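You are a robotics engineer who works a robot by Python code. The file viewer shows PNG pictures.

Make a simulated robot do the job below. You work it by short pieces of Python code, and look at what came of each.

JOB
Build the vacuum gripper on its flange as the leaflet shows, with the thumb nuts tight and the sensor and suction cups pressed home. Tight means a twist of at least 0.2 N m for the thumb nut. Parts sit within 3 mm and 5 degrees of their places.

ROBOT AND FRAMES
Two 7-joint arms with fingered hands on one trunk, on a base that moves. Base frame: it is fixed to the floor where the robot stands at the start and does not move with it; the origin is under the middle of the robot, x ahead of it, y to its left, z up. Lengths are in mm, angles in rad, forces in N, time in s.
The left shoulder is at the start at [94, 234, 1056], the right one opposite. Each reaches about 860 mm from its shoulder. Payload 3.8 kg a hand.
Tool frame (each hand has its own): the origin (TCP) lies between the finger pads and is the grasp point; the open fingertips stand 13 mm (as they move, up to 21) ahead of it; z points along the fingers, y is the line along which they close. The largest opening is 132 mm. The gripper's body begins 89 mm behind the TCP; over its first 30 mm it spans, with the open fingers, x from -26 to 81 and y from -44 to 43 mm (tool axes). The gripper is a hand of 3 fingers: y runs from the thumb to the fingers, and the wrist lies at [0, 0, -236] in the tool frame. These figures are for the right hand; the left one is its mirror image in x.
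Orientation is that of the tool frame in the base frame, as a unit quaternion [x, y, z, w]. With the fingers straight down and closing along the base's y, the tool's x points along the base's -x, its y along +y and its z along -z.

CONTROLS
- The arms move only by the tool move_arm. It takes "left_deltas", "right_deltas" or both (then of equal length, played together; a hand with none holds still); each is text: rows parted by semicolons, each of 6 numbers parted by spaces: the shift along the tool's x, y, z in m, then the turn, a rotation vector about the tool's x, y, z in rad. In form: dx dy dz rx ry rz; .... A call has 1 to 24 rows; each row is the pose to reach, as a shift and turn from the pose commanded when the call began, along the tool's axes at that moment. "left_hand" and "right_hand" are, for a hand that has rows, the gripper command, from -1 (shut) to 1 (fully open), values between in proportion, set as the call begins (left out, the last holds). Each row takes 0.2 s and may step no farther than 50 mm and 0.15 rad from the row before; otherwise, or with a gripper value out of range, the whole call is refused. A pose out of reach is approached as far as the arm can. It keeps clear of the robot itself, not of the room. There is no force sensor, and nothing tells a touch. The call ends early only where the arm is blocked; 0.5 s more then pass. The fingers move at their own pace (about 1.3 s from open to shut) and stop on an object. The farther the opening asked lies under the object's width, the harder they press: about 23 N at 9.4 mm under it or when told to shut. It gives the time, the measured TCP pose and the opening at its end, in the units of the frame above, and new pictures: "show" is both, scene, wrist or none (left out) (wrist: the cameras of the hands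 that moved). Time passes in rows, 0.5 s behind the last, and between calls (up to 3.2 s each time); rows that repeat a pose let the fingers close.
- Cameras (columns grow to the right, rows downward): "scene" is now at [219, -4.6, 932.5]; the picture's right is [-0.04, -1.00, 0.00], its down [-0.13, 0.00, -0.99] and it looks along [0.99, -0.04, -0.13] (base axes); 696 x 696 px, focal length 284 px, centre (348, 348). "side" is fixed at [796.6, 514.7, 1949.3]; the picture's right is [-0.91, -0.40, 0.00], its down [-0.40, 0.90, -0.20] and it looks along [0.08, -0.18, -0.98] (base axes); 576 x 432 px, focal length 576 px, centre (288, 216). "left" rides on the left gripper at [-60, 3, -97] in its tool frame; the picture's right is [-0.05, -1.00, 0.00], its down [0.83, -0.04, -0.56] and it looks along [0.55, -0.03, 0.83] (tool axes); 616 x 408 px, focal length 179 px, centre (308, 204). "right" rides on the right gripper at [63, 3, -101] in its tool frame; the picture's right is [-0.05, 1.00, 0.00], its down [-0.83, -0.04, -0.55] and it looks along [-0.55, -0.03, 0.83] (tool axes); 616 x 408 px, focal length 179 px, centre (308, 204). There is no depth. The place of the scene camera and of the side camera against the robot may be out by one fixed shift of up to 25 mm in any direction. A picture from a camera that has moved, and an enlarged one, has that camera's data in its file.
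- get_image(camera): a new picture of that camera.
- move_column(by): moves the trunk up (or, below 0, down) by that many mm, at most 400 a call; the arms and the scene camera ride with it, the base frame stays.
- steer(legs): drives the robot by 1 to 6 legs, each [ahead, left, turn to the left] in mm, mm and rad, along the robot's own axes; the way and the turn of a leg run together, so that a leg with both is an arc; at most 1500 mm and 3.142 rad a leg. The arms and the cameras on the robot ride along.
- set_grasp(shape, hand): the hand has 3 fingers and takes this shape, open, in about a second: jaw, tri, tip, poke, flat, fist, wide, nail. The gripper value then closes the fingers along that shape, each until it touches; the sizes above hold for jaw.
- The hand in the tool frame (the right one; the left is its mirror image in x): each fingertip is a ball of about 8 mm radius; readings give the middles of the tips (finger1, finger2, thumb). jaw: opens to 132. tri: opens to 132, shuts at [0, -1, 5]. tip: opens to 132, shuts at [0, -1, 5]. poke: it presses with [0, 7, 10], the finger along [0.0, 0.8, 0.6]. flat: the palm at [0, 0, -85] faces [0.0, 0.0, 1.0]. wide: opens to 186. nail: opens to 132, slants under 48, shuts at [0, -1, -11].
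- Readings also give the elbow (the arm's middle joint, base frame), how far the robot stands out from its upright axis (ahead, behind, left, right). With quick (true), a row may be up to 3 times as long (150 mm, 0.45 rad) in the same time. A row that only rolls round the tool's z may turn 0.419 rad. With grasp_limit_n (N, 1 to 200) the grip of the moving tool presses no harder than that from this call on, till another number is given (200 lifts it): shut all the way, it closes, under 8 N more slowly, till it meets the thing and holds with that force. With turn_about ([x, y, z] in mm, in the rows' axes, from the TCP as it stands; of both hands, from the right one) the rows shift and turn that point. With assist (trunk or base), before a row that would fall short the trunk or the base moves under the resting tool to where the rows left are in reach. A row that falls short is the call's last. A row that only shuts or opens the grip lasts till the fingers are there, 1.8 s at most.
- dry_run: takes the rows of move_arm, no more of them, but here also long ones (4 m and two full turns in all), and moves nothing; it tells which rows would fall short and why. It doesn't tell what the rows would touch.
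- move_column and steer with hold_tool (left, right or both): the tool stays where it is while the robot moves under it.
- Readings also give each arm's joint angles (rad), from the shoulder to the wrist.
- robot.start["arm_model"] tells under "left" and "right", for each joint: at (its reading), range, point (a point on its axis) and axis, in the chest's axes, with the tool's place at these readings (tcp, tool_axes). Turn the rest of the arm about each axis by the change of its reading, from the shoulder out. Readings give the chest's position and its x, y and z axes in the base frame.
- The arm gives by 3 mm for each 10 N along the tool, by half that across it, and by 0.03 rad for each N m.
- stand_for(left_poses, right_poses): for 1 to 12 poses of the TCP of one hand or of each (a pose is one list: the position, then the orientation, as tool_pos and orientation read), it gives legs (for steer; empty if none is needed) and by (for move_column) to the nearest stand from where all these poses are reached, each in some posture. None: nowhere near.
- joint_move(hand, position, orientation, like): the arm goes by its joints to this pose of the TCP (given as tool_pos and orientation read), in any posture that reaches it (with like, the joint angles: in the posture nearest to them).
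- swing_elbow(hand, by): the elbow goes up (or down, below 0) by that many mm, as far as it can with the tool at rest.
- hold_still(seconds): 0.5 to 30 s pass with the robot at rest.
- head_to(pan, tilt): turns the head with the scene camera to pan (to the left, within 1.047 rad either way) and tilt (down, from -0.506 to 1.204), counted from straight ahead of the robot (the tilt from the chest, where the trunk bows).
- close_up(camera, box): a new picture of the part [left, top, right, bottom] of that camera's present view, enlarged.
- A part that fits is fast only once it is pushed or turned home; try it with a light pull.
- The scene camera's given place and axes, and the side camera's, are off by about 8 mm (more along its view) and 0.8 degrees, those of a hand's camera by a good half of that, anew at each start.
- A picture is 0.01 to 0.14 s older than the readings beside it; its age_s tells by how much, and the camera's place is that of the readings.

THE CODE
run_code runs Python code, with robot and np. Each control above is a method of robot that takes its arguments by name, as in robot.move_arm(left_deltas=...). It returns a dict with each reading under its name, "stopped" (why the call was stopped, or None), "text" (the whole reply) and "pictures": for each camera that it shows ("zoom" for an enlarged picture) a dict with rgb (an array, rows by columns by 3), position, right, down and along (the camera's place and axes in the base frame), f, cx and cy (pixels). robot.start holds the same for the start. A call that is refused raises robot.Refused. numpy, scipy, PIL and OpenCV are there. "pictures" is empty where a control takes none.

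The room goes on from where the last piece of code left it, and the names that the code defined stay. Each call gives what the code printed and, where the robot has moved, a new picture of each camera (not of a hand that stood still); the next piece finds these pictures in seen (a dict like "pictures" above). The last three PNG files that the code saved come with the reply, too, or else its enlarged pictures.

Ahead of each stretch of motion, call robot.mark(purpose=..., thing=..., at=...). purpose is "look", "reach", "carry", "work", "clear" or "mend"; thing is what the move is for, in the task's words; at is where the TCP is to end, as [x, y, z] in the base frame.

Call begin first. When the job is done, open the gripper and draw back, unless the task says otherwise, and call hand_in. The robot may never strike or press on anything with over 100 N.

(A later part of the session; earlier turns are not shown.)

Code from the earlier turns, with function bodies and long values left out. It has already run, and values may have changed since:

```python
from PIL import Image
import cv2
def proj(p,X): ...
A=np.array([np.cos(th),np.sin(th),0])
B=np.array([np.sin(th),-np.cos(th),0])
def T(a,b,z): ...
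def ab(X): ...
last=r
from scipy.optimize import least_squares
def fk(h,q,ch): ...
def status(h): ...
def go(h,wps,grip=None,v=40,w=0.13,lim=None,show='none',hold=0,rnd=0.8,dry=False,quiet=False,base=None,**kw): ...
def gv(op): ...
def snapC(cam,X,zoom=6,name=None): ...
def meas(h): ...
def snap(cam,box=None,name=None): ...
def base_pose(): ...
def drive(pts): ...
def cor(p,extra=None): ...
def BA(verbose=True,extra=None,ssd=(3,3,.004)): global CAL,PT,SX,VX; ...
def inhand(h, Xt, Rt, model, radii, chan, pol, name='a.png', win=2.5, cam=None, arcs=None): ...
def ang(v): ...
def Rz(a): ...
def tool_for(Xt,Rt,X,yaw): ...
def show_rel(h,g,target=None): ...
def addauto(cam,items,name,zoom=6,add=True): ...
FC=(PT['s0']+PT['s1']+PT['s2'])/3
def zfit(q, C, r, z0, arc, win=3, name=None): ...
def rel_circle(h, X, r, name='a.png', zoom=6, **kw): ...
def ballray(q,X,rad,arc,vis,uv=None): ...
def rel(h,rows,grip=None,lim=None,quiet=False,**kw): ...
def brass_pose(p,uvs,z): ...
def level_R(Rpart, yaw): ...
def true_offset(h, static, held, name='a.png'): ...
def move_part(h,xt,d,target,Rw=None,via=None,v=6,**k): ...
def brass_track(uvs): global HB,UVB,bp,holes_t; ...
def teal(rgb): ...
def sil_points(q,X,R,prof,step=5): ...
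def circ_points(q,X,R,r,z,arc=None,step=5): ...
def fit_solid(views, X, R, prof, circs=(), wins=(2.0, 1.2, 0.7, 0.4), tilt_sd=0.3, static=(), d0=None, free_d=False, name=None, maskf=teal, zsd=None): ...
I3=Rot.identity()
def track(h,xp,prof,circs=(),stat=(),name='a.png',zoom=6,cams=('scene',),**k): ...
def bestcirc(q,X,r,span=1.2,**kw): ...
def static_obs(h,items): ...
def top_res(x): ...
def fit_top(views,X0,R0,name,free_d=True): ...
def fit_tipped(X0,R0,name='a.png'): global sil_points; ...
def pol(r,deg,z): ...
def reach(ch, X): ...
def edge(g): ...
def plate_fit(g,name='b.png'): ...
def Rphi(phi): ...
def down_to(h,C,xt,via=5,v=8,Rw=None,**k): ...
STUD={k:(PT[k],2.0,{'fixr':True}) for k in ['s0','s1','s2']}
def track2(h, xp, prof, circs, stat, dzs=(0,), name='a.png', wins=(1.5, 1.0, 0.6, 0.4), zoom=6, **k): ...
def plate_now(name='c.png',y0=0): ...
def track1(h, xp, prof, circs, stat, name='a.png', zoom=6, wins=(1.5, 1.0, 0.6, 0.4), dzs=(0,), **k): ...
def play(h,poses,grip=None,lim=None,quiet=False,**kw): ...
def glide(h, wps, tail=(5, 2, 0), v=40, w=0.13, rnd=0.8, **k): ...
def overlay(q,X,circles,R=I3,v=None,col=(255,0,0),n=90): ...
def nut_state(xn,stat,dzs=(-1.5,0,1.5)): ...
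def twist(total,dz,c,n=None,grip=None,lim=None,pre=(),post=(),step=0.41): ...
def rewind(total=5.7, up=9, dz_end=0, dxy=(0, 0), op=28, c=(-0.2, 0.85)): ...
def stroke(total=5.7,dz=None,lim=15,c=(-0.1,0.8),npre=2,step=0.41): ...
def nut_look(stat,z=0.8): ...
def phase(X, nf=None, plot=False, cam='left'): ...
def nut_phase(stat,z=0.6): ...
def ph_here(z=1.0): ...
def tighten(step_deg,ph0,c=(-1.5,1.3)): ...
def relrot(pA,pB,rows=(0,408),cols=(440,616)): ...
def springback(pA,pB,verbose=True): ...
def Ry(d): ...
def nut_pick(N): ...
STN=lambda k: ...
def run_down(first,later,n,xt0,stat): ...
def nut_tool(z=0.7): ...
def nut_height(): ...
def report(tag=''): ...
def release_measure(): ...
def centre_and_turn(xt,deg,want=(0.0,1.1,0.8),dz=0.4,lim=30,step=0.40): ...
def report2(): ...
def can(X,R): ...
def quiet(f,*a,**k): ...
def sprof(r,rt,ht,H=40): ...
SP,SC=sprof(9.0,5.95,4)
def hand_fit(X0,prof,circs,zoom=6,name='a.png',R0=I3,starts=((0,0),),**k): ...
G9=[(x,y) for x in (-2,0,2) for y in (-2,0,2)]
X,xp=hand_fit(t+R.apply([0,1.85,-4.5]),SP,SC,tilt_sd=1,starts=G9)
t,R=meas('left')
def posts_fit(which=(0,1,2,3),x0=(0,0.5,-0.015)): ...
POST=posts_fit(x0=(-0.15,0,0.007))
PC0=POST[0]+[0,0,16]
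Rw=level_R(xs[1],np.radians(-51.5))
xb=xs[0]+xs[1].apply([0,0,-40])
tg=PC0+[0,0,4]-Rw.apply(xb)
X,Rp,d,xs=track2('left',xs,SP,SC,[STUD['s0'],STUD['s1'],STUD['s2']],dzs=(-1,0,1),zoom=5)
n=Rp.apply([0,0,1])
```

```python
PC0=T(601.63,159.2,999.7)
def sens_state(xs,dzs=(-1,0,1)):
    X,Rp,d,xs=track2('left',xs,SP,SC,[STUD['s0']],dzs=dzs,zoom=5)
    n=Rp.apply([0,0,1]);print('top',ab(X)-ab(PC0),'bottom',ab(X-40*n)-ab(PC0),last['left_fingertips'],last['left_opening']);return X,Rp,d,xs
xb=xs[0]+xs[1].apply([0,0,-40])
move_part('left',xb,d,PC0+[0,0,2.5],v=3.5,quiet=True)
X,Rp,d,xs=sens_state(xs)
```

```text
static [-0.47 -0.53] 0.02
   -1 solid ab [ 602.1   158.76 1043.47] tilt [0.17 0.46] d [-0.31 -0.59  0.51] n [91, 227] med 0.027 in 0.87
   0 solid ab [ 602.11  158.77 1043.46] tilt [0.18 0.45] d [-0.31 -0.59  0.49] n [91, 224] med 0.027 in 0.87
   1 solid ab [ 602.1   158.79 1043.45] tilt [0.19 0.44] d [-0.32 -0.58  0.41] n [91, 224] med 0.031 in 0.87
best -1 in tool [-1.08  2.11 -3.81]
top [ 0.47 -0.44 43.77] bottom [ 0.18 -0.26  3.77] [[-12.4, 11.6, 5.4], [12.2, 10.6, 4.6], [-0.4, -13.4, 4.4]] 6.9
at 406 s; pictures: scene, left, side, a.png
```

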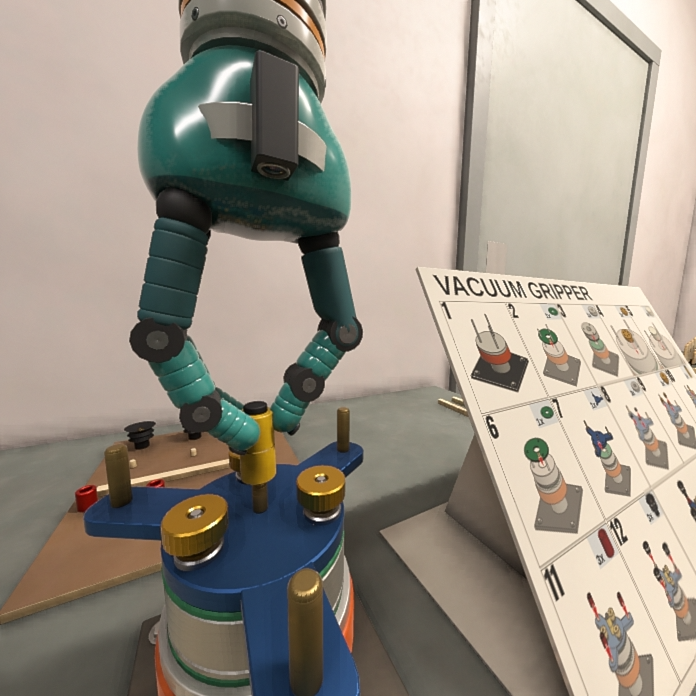

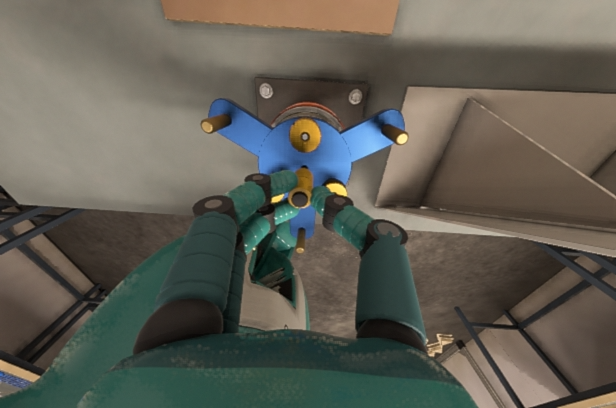

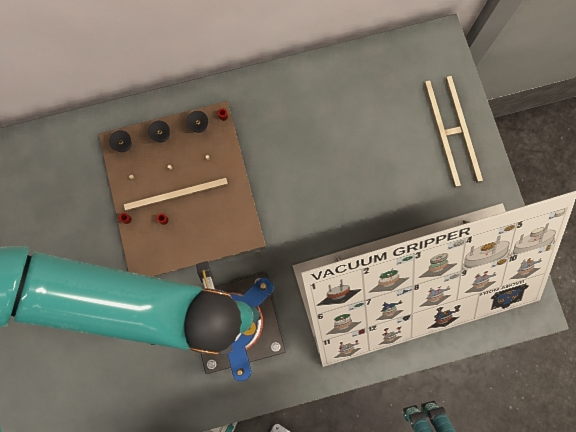

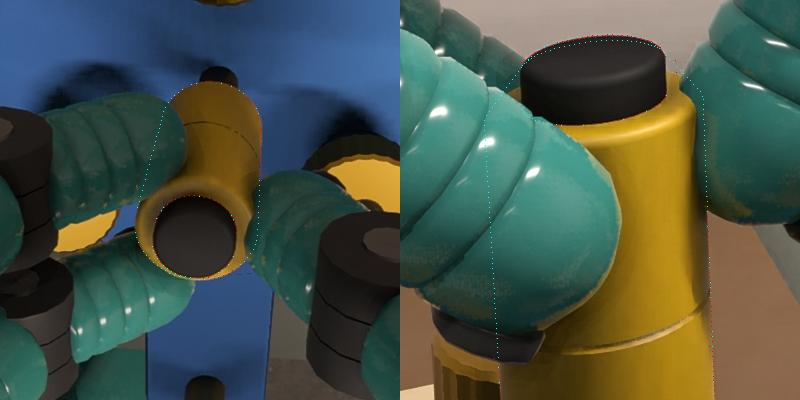

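```python
robot.mark(purpose='work',thing='sensor',at=[float(x) for x in PC0+[0,0,20]])
xb=xs[0]+xs[1].apply([0,0,-38])
move_part('left',xb,d,PC0+[0,0,2-8],v=2.6)
X,Rp,d,xs=sens_state(xs,dzs=(-3,-1.5,0,1))
```

```text
left pos [ 895.85  554.65 1027.25] ab [ 599.03  157.5  1027.25] yaw -51.25 tilt [1.71 0.38] open 5.1 elbow [ 844.  248. 1389.] q [ 2.25  1.04 -1.96  2.13 -1.12  1.12  0.47] t 407.4 stopped None
  err [-1.31 -0.73 -0.06] [ 0.01 -0.05 -0.02]
  static [-0.05  0.73] 0.01
   -3 solid ab [ 602.15  158.49 1035.09] tilt [-0.01  2.26] d [0.4  0.08 3.31] n [79, 163] med 0.043 in 0.83
   -1.5 solid ab [ 602.29  157.7  1031.97] tilt [0.25 2.18] d [0.   0.77 0.25] n [80, 199] med 0.024 in 0.92
   0 solid ab [ 602.29  157.7  1031.97] tilt [0.25 2.18] d [-0.    0.78  0.24] n [80, 199] med 0.025 in 0.92
   1 solid ab [ 602.3   157.68 1031.97] tilt [0.25 2.2 ] d [-0.    0.79  0.24] n [80, 199] med 0.025 in 0.92
best -1.5 in tool [-0.88  2.89 -4.37]
top [ 0.66 -1.5  32.27] bottom [-0.42 -0.42 -7.7 ] [[-12.0, 9.8, 4.8], [12.4, 9.1, 5.1], [-0.1, -9.8, 2.4]] 5.1
at 407 s; pictures: scene, left, side, a.png
```

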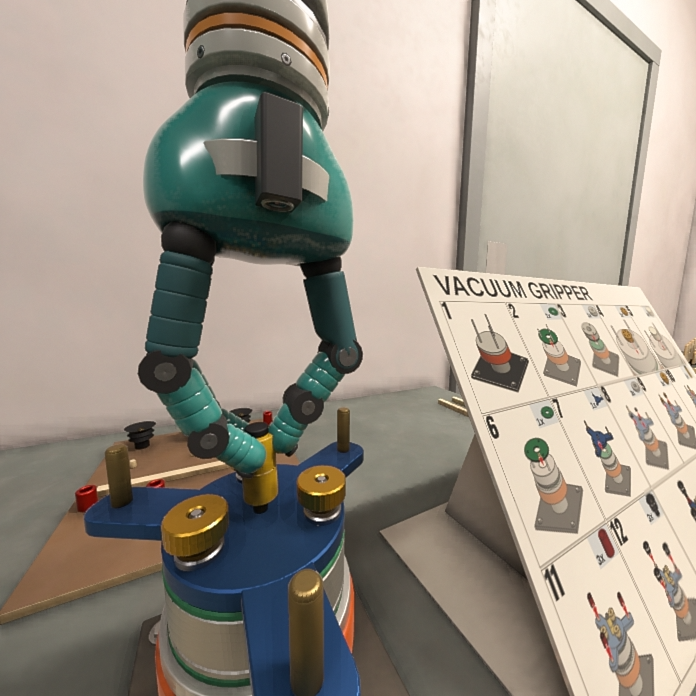

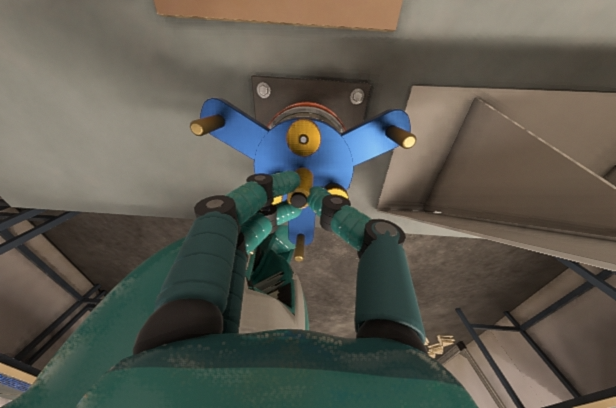

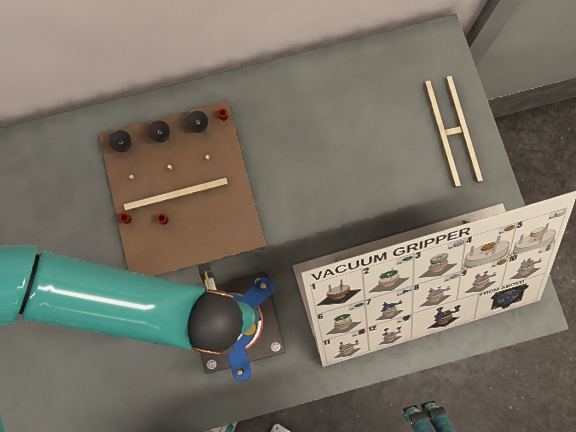

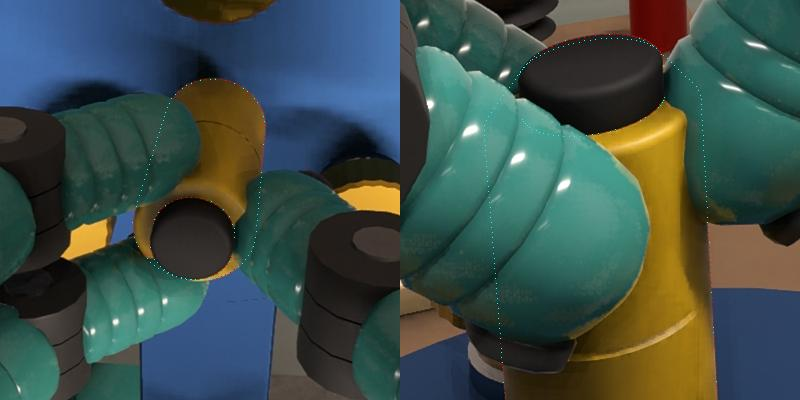

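```python
xb=xs[0]+xs[1].apply([0,0,-9])
move_part('left',xb,d,PC0+[0,0,31-16.0],v=2.2)
X,Rp,d,xs=sens_state(xs,dzs=(-4.5,-3,-1.5,0));snapC('scene',PC0+[0,0,0],3.5,'b.png')
```

```text
left pos [ 894.79  553.84 1019.16] ab [ 597.7   157.46 1019.16] yaw -51.20 tilt [1.64 0.57] open 6.0 elbow [ 842.  252. 1383.] q [ 2.24  1.04 -1.96  2.13 -1.14  1.11  0.47] t 408.9 stopped None
  err [-1.52  0.44  0.18] [0.2  0.07 0.06]
  static [1.55 0.37] 0.02
   -4.5 solid ab [ 599.85  159.52 1029.63] tilt [-0.3  -0.06] d [ 0.61 -1.    5.91] n [73, 129] med 0.040 in 0.76
   -3 solid ab [ 600.29  159.01 1027.26] tilt [0.17 0.04] d [ 0.68 -0.52  3.86] n [73, 141] med 0.056 in 0.72
   -1.5 solid ab [ 600.46  158.23 1024.25] tilt [ 0.27 -0.12] d [0.34 0.2  0.9 ] n [74, 141] med 0.049 in 0.68
   0 solid ab [ 601.61  158.84 1024.01] tilt [2.18 0.37] d [1.71 0.07 1.31] n [77, 144] med 0.063 in 0.71
best 0 in tool [-0.41  2.63 -3.46]
top [-0.02 -0.36 24.31] bottom [ -1.38  -1.1  -15.66] [[-12.0, 9.8, 4.8], [12.2, 8.3, 4.0], [0.1, -11.5, 2.8]] 6.0
at 409 s; pictures: scene, left, side, a.png, b.png
```

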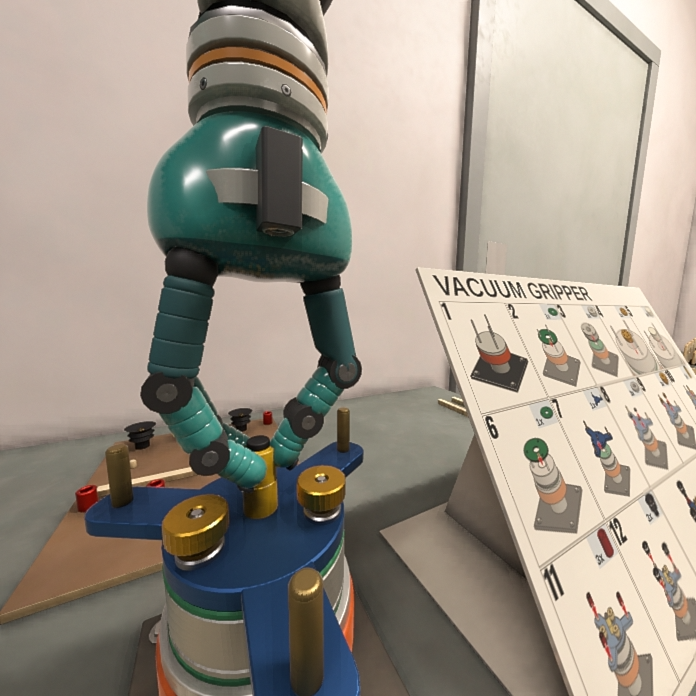

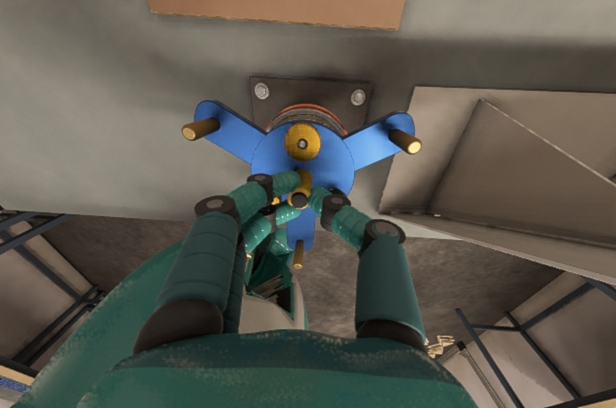

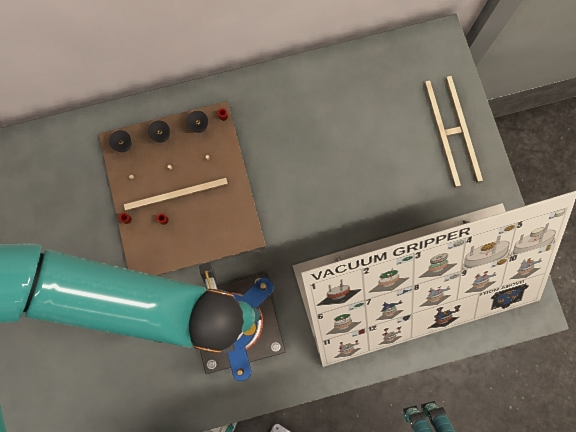

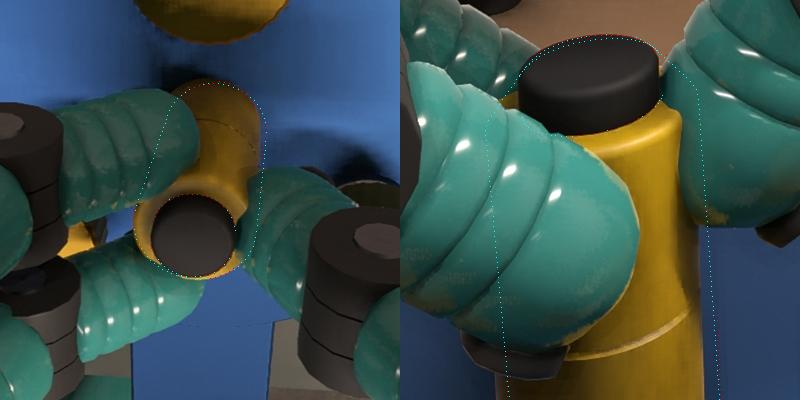

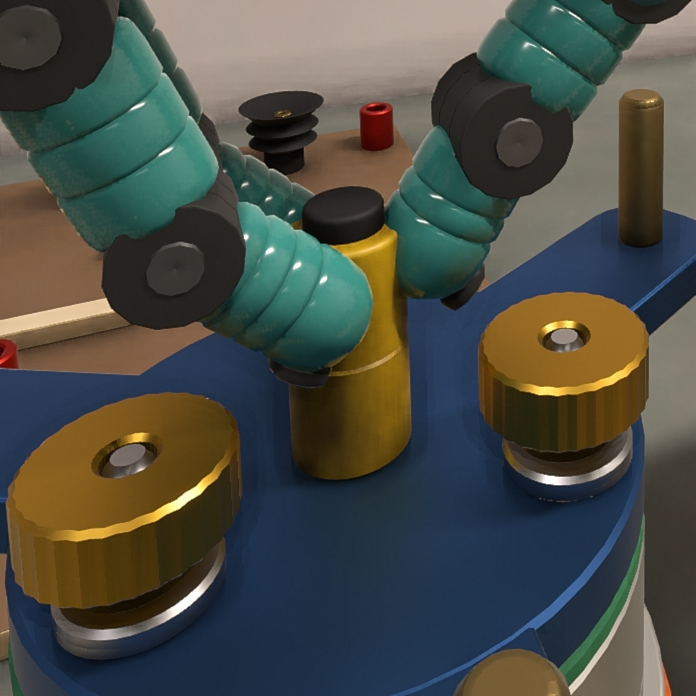

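```python
def height_on_post(P,prof,circs,zs,zoom=6,name='a.png',dz=-20):
    # height of the part's top on a known upright axis, by the scene camera
    q=cor(snapC('scene',np.r_[P[:2],np.mean(zs)+dz],zoom));best=None
    for z in zs:
        (X,Rw,_),txt=quiet(fit_solid,[q],np.r_[P[:2],z],I3,prof,circs,wins=(.8,.5,.3),tilt_sd=0.02,zsd=0.01,name='tmp0.jpg');sc=float(txt.split()[-1])*eval(txt.split(' n ')[1].split(' med')[0])[0]
        o=q['position'];dr=X-o;k=((P-o)[:2]@dr[:2])/(dr[:2]@dr[:2]);Y=o+k*dr
        if best is None or sc>best[0]: best=(sc,Y,Rw,X)
    sc,Y,Rw,X=best;print('  top z %.2f side %.2f tilt'%(Y[2],np.linalg.norm((Y-P)[:2])),np.degrees(Rw.apply([0,0,1])[:2]),'score',round(sc))
    v=q['rgb'].copy()
    for u,w in proj(q,X+Rw.apply(sil_points(q,X,Rw,prof)[0])): cv2.circle(v,(int(round(u)),int(round(w))),1,(255,0,0),-1)
    Image.fromarray(v).save(name);return Y[2]
height_on_post(PC0,SP,SC,np.arange(1023,1026.1,0.6))
q=cor(snapC('scene',POST[0]+[0,0,2],12));Image.fromarray(overlay(q,np.r_[PC0[:2],983.7],[(8.1,0),(9,0.9)],n=50)).save('b.png')
```

```text
top z 1023.98 side 0.14 tilt [-0.29  0.89] score 157
at 409 s; pictures: a.png, b.png
```

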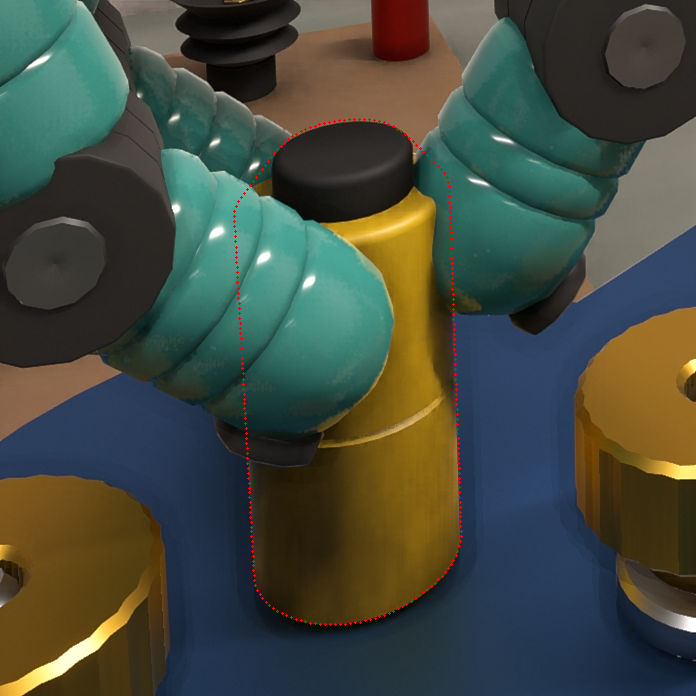

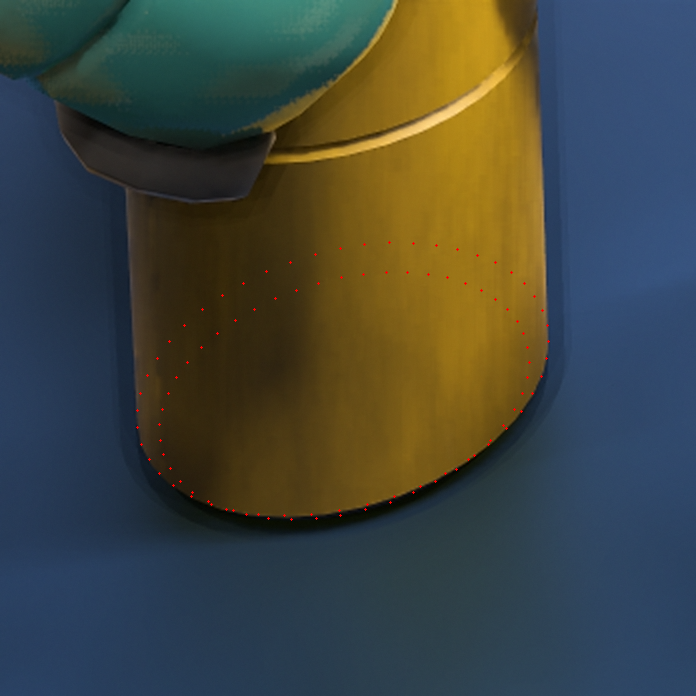

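```python
z0=meas('left')[0][2]
rel('left',[[0,0,1.5],[0,0,3],[0,0,4.5]])
print('moved',z0-meas('left')[0][2])
height_on_post(PC0,SP,SC,np.arange(1022.4,1025,0.6))
q=cor(snapC('scene',POST[0]+[0,0,2],12));Image.fromarray(overlay(q,np.r_[PC0[:2],983.7],[(8.1,0),(9,0.9)],n=50)).save('b.png')
```

```text
left pos [ 894.57  553.8  1018.62] ab [ 597.5   157.36 1018.62] yaw -51.26 tilt [1.72 0.46] open 5.8 elbow [ 841.  248. 1387.] q [ 2.24  1.03 -1.98  2.13 -1.14  1.09  0.47] t 409.8 stopped None
  tips [[-11.8, 10.9, 5.3], [12.2, 8.2, 4.1], [-0.4, -9.8, 2.9]]
moved 0.5384591140851853
  top z 1023.78 side 0.02 tilt [-0.08  0.19] score 153
at 410 s; pictures: scene, side, a.png, b.png
```

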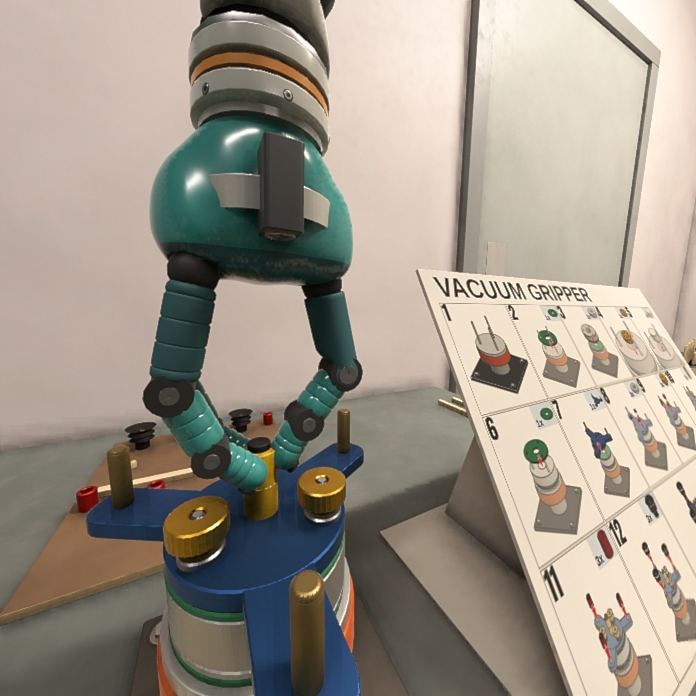

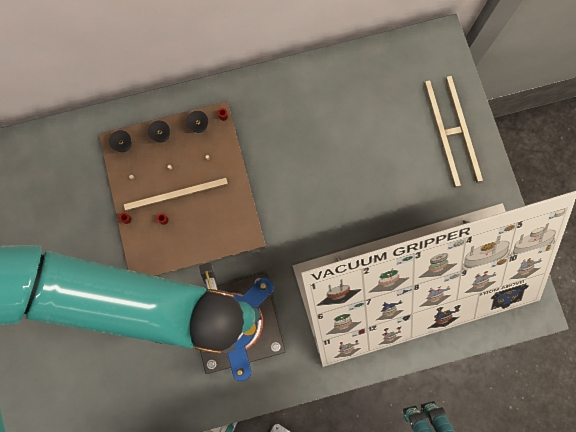

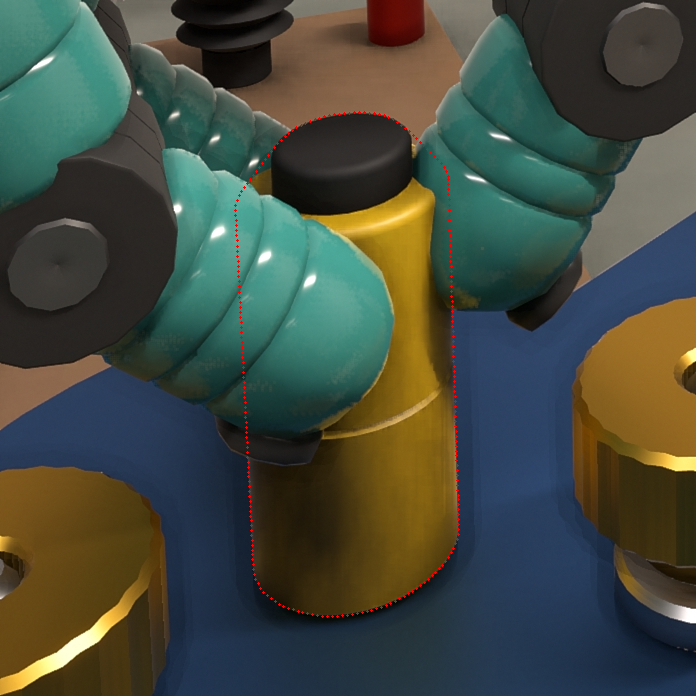

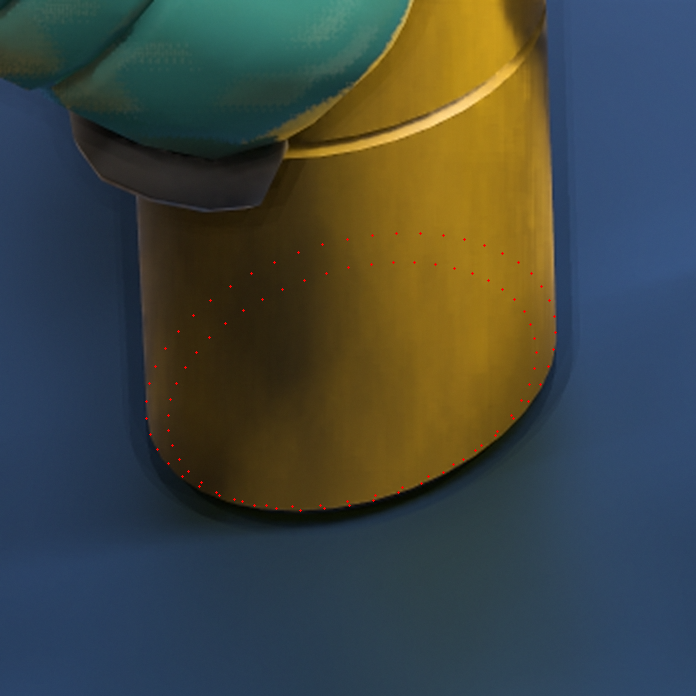

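```python
z1=meas('left')[0][2]
rel('left',[[0,0,-3],[0,0,-5],[0,0,-6.3]])
print('moved',meas('left')[0][2]-z1)
height_on_post(PC0,SP,SC,np.arange(1023,1027,0.6))
```

```text
left pos [ 894.67  553.86 1019.49] ab [ 597.62  157.37 1019.49] yaw -51.22 tilt [1.68 0.52] open 5.4 elbow [ 841.  248. 1387.] q [ 2.25  1.03 -1.98  2.13 -1.13  1.1   0.47] t 410.7 stopped None
  tips [[-11.8, 10.9, 5.3], [12.2, 8.2, 4.1], [-0.4, -9.8, 2.9]]
moved 0.8700264738539545
  top z 1023.82 side 0.02 tilt [-0.05  0.27] score 150
at 411 s; pictures: scene, side, a.png
```

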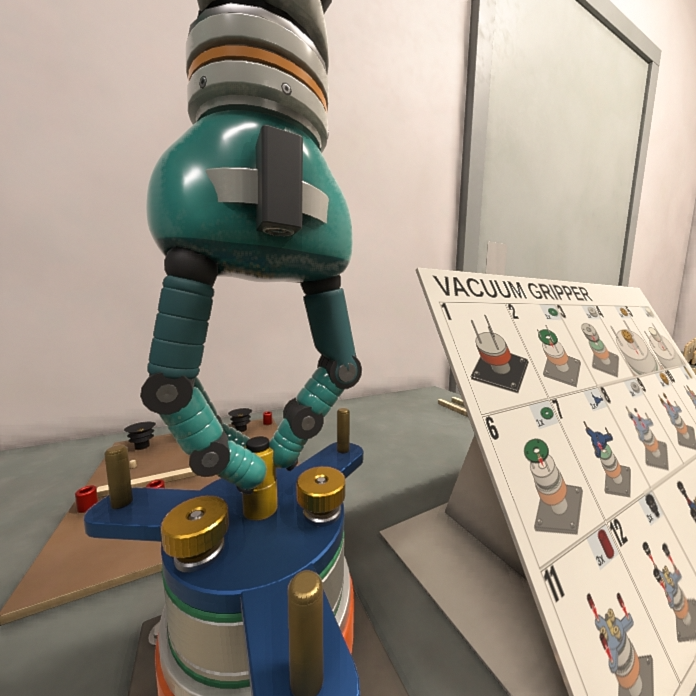

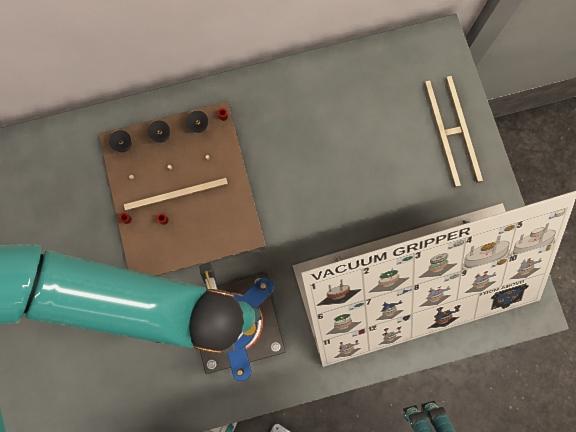

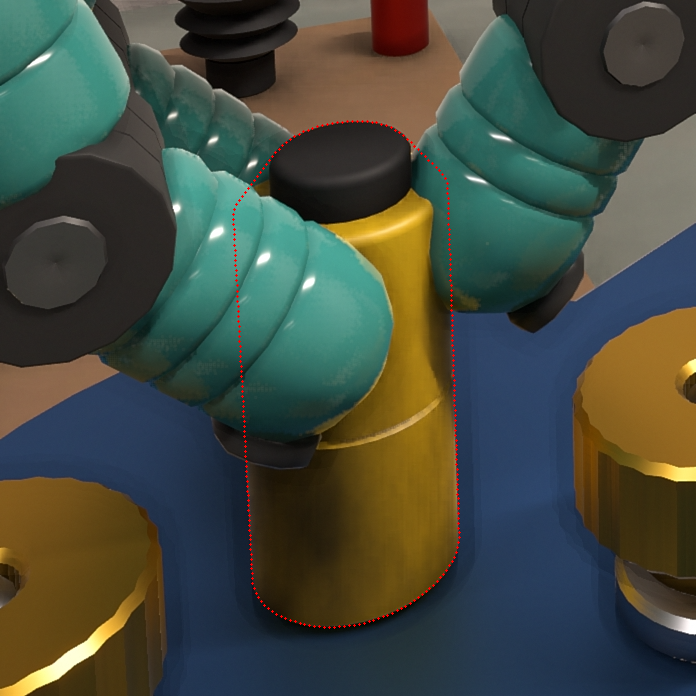

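```python
bp=base_pose();print(ab([bp[0],bp[1],0]),np.degrees(bp[2]))
chn=(np.array(last['chest position']),np.array(last['chest axes']).T)
qn=np.array(last['left_joint angles']);p_,R_,pts=fk('left',qn,chn);print('tcp',ab(p_),'shoulder',ab(pts[1]),'chest',ab(chn[0]),'cam',ab(cor(snap('scene'))['position']))
sh=pts[1];cam=cor(snap('scene'))['position'];b0=np.array([bp[0],bp[1],0])
TG={'sp1':np.r_[PT['sp1'][:2],889],'sp2':np.r_[PT['sp2'][:2],889],'sp3':np.r_[PT['sp3'][:2],889],'cup1':np.r_[PT['cup1'][:2],890],'cup3':np.r_[PT['cup3'][:2],890],'sens':np.r_[PT['sensor'][:2],905],
    'P1':POST[1]+[0,0,20],'P1hi':POST[1]+[0,0,90],'P2':POST[2]+[0,0,20],'P3':POST[3]+[0,0,20],'P3hi':POST[3]+[0,0,90]}
for a_,b_,h_ in [(741,-187,-94.9),(660,-187,-95),(640,-187,-95),(660,-170,-97),(700,-170,-105),(680,-175,-102),(640,-165,-95)]:
    Rb=Rz(np.radians(h_)-bp[2]);f=lambda X:T(a_,b_,0)+Rb.apply(X-b0)
    print((a_,b_,h_),'sh',ab(f(sh)).round(),'cam',ab(f(cam)).round(),{k:int(np.linalg.norm(X+[0,0,236]-f(sh))) for k,X in TG.items()})
```

```text
[ 741.24 -187.15    0.  ] -94.88181087366432
tcp [ 597.8   157.2  1019.03] shoulder [ 897.47  -14.89 1210.84] chest [ 755.22 -203.76 1183.6 ] cam [ 621.37   10.7  1093.76]
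(741, -187, -94.9) sh [ 897.  -15. 1211.] cam [ 621.   11. 1094.] {'sp1': 682, 'sp2': 446, 'sp3': 455, 'cup1': 588, 'cup3': 647, 'sens': 620, 'P1': 311, 'P1hi': 325, 'P2': 423, 'P3': 311, 'P3hi': 325}
(660, -187, -95) sh [ 816.  -14. 1211.] cam [ 540.   11. 1094.] {'sp1': 641, 'sp2': 427, 'sp3': 423, 'cup1': 570, 'cup3': 611, 'sens': 577, 'P1': 259, 'P1hi': 275, 'P2': 356, 'P3': 236, 'P3hi': 254}
(640, -187, -95) sh [ 796.  -14. 1211.] cam [ 520.   11. 1094.] {'sp1': 632, 'sp2': 424, 'sp3': 418, 'cup1': 567, 'cup3': 604, 'sens': 568, 'P1': 248, 'P1hi': 265, 'P2': 340, 'P3': 217, 'P3hi': 237}
(660, -170, -97) sh [ 810.    8. 1211.] cam [ 533.   23. 1094.] {'sp1': 619, 'sp2': 404, 'sp3': 401, 'cup1': 547, 'cup3': 588, 'sens': 555, 'P1': 237, 'P1hi': 255, 'P2': 338, 'P3': 222, 'P3hi': 241}
(700, -170, -105) sh [ 824.   27. 1211.] cam [ 547.    4. 1094.] {'sp1': 608, 'sp2': 388, 'sp3': 388, 'cup1': 531, 'cup3': 577, 'sens': 545, 'P1': 231, 'P1hi': 249, 'P2': 339, 'P3': 230, 'P3hi': 248}
(680, -175, -102) sh [ 814.   15. 1211.] cam [ 537.    6. 1094.] {'sp1': 614, 'sp2': 398, 'sp3': 395, 'cup1': 540, 'cup3': 583, 'sens': 550, 'P1': 233, 'P1hi': 252, 'P2': 337, 'P3': 223, 'P3hi': 242}
(640, -165, -95) sh [ 796.    8. 1211.] cam [ 520.   33. 1094.] {'sp1': 613, 'sp2': 403, 'sp3': 397, 'cup1': 546, 'cup3': 583, 'sens': 549, 'P1': 229, 'P1hi': 248, 'P2': 327, 'P3': 209, 'P3hi': 229}
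at 411 s; pictures: none, as the robot has not moved
```

```python
t,R=meas('left')
robot.mark(purpose='clear',thing='sensor',at=[float(x) for x in t+[0,0,50]])
rel('left',[[0,0,0.8],[0,0,0],[0,0,-10],[0,0,-32]],grip=gv(28),quiet=True)
height_on_post(PC0,SP,SC,np.arange(1023,1027,0.6),name='c.png')
N=PT['sp3'].copy();Rw=Ry(-46.5);tg=N-Rw.apply([0,1.85,-1.8])
robot.mark(purpose='reach',thing='spacer',at=[float(x) for x in tg])
glide('left',[(T(620,255,1055),Rw),(T(678,368,975),Rw),(tg+[0,0,45],Rw),(tg+[0,0,18],Rw)],tail=(3,0),v=42,lim=10)
t,R=meas('left');q=cor(snapC('left',N-[0,0,10],6));qs=cor(snapC('scene',PT['sp2']-[0,0,10],9))
cs=[(8.2,0),(6.0,0),(9,-.8),(9,-21.2)]
Image.fromarray(overlay(q,N,cs,n=40)).save('a.png');Image.fromarray(overlay(qs,PT['sp2'],cs,n=30)).save('b.png')
```

```text
top z 1023.90 side 0.13 tilt [-0.15  0.16] score 264
left pos [1102.29  432.97  904.99] ab [684.85 381.23 904.99] yaw -46.96 tilt [-0.15  0.1 ] open 29.2 elbow [ 924.  295. 1299.] q [ 1.86  1.28 -2.13  1.7  -1.24  0.98 -0.15] t 415.5 stopped None
  err [ 0.12 -1.07 -1.91] [ 0.1   0.15 -0.46]
at 415 s; pictures: scene, left, side, c.png, a.png, b.png
```

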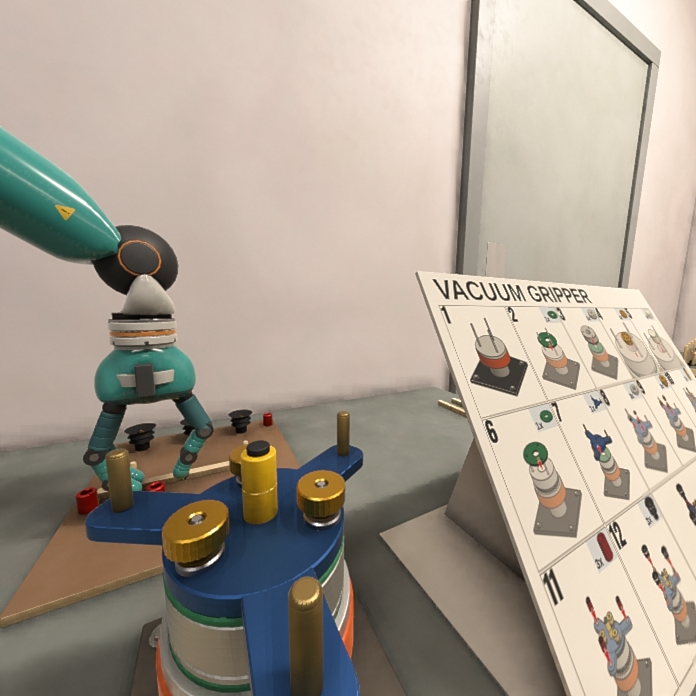

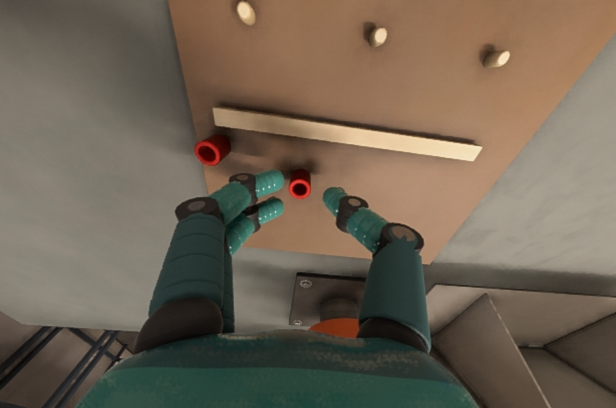

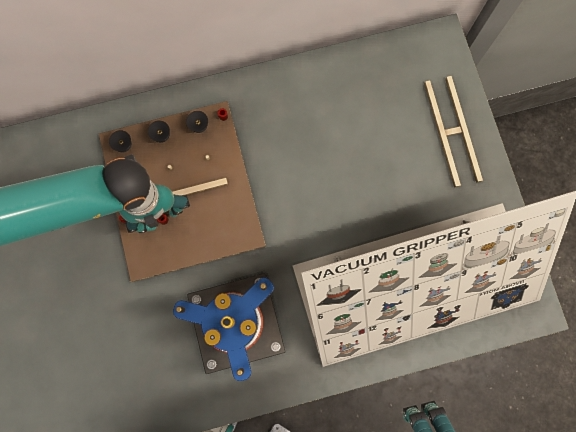

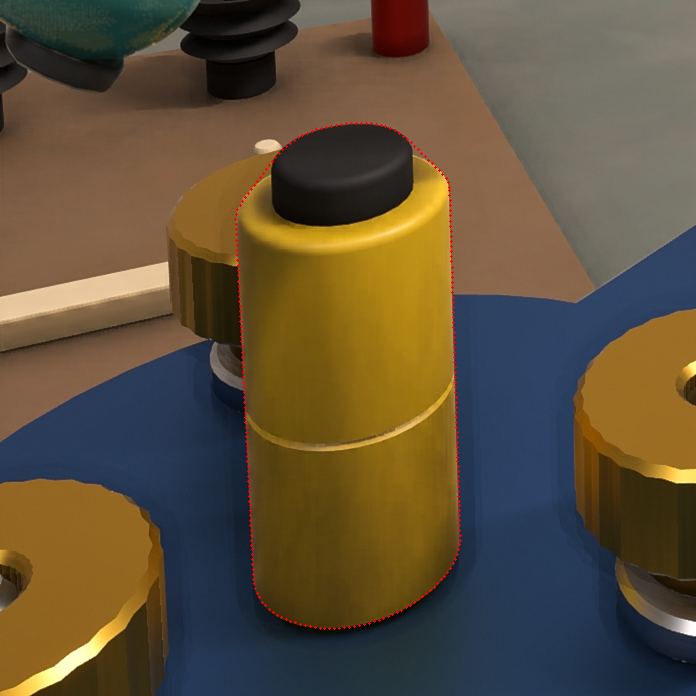

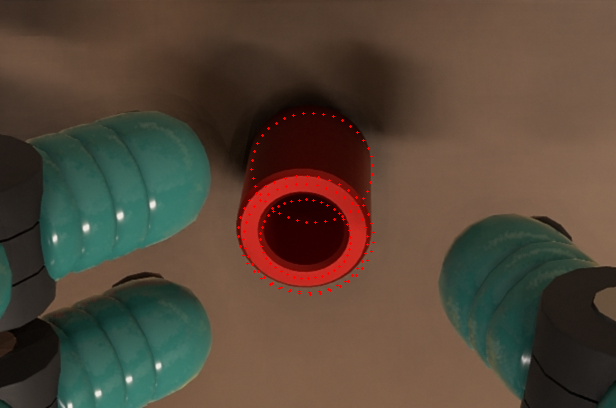

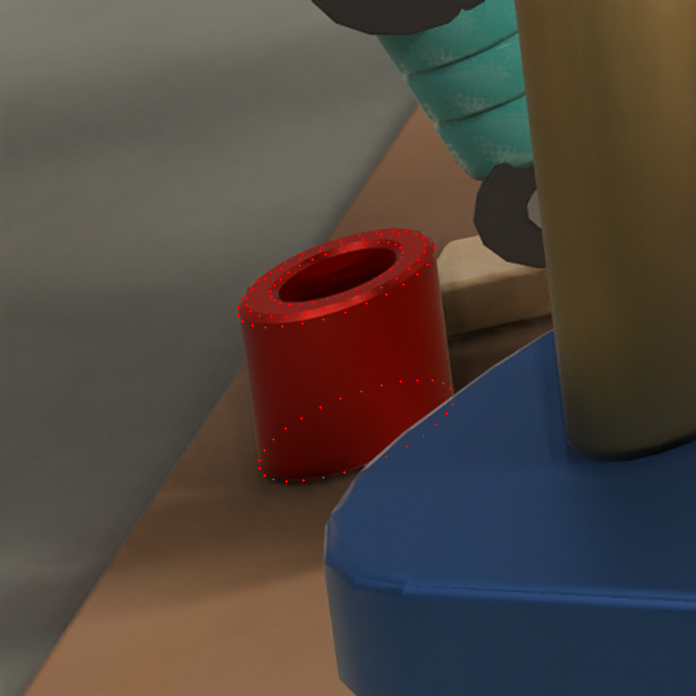

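```python
import inspect
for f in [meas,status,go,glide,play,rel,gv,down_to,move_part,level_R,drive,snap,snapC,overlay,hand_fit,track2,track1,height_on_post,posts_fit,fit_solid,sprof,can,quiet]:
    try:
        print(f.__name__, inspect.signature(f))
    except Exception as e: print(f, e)
status()
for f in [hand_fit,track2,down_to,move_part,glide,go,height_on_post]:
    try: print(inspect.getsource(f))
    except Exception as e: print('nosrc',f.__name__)
```

```text
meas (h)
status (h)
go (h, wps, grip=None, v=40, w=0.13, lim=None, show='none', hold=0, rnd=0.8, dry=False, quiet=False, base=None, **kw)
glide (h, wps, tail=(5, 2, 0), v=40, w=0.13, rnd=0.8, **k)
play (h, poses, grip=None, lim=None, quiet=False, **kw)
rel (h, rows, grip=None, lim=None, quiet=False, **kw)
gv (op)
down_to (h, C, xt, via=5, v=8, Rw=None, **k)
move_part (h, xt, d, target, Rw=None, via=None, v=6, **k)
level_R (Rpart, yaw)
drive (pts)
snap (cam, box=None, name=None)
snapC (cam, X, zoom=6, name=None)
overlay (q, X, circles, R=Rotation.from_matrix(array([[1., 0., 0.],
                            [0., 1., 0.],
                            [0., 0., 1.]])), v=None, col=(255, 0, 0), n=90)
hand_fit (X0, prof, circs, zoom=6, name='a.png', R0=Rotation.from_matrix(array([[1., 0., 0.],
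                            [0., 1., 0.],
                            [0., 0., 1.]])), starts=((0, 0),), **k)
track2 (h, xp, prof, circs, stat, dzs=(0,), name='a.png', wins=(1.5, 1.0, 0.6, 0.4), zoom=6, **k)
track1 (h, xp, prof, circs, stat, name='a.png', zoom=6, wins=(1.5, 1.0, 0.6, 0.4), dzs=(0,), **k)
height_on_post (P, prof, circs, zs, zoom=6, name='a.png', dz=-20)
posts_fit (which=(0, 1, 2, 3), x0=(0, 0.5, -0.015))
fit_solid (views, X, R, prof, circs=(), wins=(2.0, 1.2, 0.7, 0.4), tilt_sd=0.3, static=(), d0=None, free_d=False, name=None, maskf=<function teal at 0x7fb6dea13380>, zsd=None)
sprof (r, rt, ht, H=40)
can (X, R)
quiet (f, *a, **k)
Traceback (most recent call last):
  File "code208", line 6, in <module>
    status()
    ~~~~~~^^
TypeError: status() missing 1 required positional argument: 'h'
at 415 s; pictures: none, as the robot has not moved
```

```python
status('left')
N=PT['sp3']
SPP=[(8.2,0),(9,-.8),(9,-21.2),(8.2,-22)]; SPC=[(6.0,0),(8.2,0)]
print(N,ab(N))
X,xp=hand_fit(N,SPP,SPC,starts=G9,tilt_sd=0.01,zsd=0.3)
print(X,ab(X),xp)
```

```text
left pos [1102.29  432.97  904.99] ab [684.85 381.23 904.99] yaw -46.96 tilt [-0.15  0.1 ] open 29.2 elbow [ 924.  295. 1299.] q [ 1.86  1.28 -2.13  1.7  -1.24  0.98 -0.15] t 415.5 stopped None
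[1103.51  435.31  890.7 ] [687.26 380.16 890.7 ]
solid ab [687.6  381.52 891.27] tilt [ 0.16 -0.18] d [0. 0. 0.] n [239] med 0.032 in 0.96 
  in tool [-0.55  2.73 13.71] n [-0.06 -0.04]
[1104.63  434.46  891.27] [687.6  381.52 891.27] (array([-0.55,  2.73, 13.71]), Rotation.from_matrix(array([[-0.68,  0.73, -0.  ],
                            [ 0.73,  0.68, -0.  ],
                            [ 0.  , -0.  , -1.  ]])))
at 415 s; pictures: a.png
```

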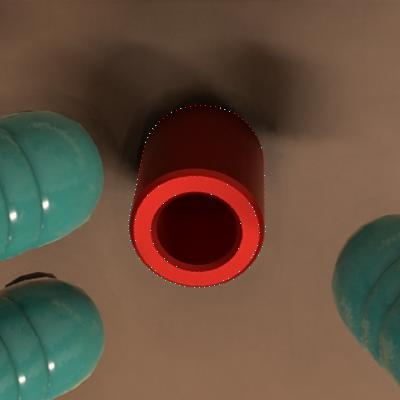

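```python
robot.mark(purpose='reach',thing='spacer',at=[float(v) for v in X+[0,0,-1.8]])
down_to('left',X,np.array([0,1.85,-1.8]),via=5,v=8)
X,xp=hand_fit(X,SPP,SPC,starts=G9,tilt_sd=0.01,zsd=0.3)
```

```text
left pos [1102.31  435.11  889.84] ab [686.19 379.57 889.84] yaw -46.88 tilt [-0.22  0.1 ] open 29.2 elbow [ 920.  298. 1292.] q [ 1.83  1.27 -2.13  1.7  -1.26  0.95 -0.14] t 416.9 stopped None
  err [-0.96  1.91  0.37] [-0.    0.07  0.08]
solid ab [687.58 380.12 891.41] tilt [ 0.21 -0.25] d [0. 0. 0.] n [264] med 0.031 in 0.99 
  in tool [-0.65  1.34 -1.57] n [-0.1  -0.11]
at 417 s; pictures: scene, left, side, a.png
```

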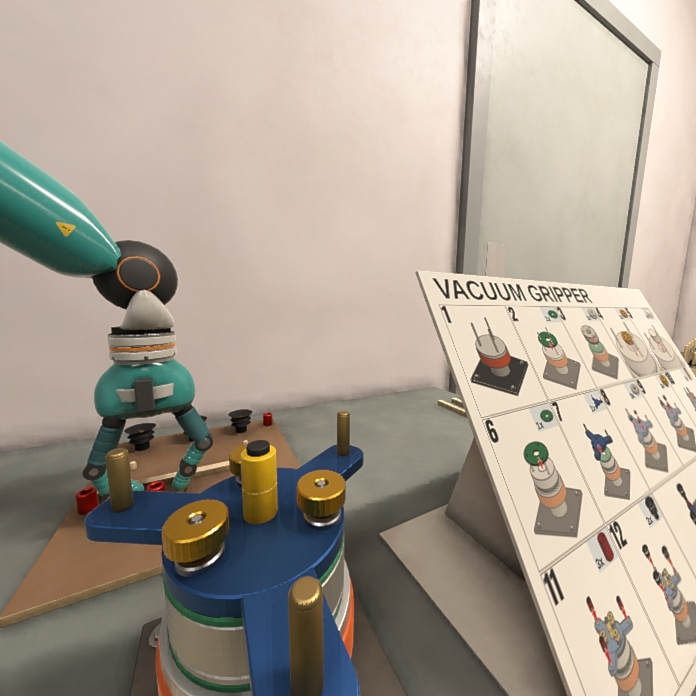

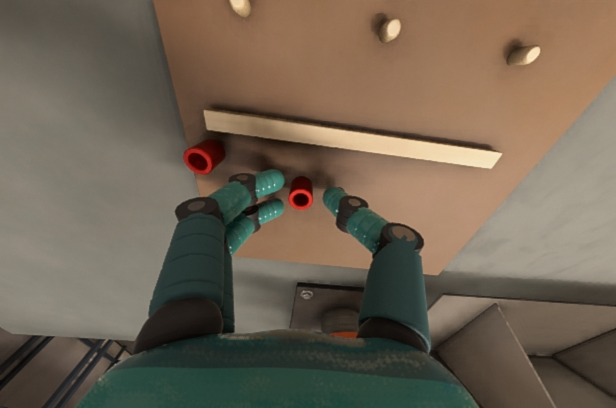

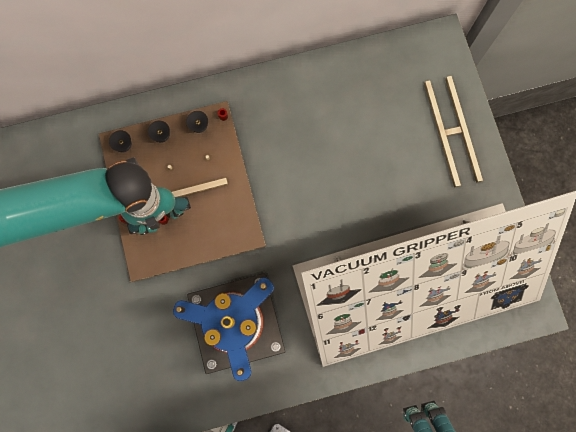

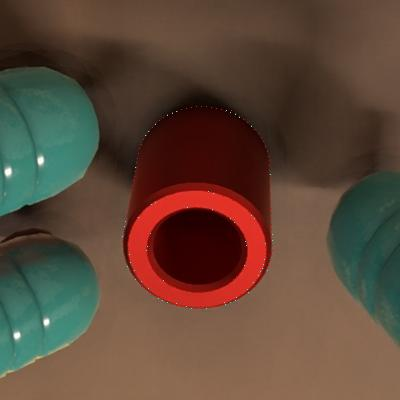

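```python
rel('left',[[0,0,0]]*4,grip=-1,lim=8)
t,R=meas('left')
X,xp=hand_fit(t+R.apply([0,1.85,-1.6]),SPP,SPC,starts=G9,tilt_sd=0.1,zsd=0.3)
for i in (1,2,3): print(i,POST[i],ab(POST[i]))
print(STUD['s0'])
```

```text
left pos [1102.03  434.96  889.66] ab [685.88 379.51 889.66] yaw -46.89 tilt [-0.22  0.13] open 11.1 elbow [ 921.  298. 1292.] q [ 1.83  1.27 -2.13  1.7  -1.26  0.95 -0.14] t 418.9 stopped None
  tips [[-11.7, 11.2, 5.2], [12.3, 11.8, 5.2], [-0.1, -14.2, 3.5]]
solid ab [687.67 379.69 892.3 ] tilt [1.51 0.97] d [0. 0. 0.] n [187] med 0.018 in 0.97 
  in tool [-0.31  1.76 -2.64] n [-0.08  1.7 ]
1 [977.91 567.5  983.7 ] [671.25 198.52 983.7 ]
2 [870.12 480.42 983.7 ] [532.69 199.57 983.7 ]
3 [848.6 617.3 983.7] [601.06  79.05 983.7 ]
(array([ 920.41,  528.31, 1003.26]), 2.0, {'fixr': True})
at 419 s; pictures: scene, left, side, a.png
```

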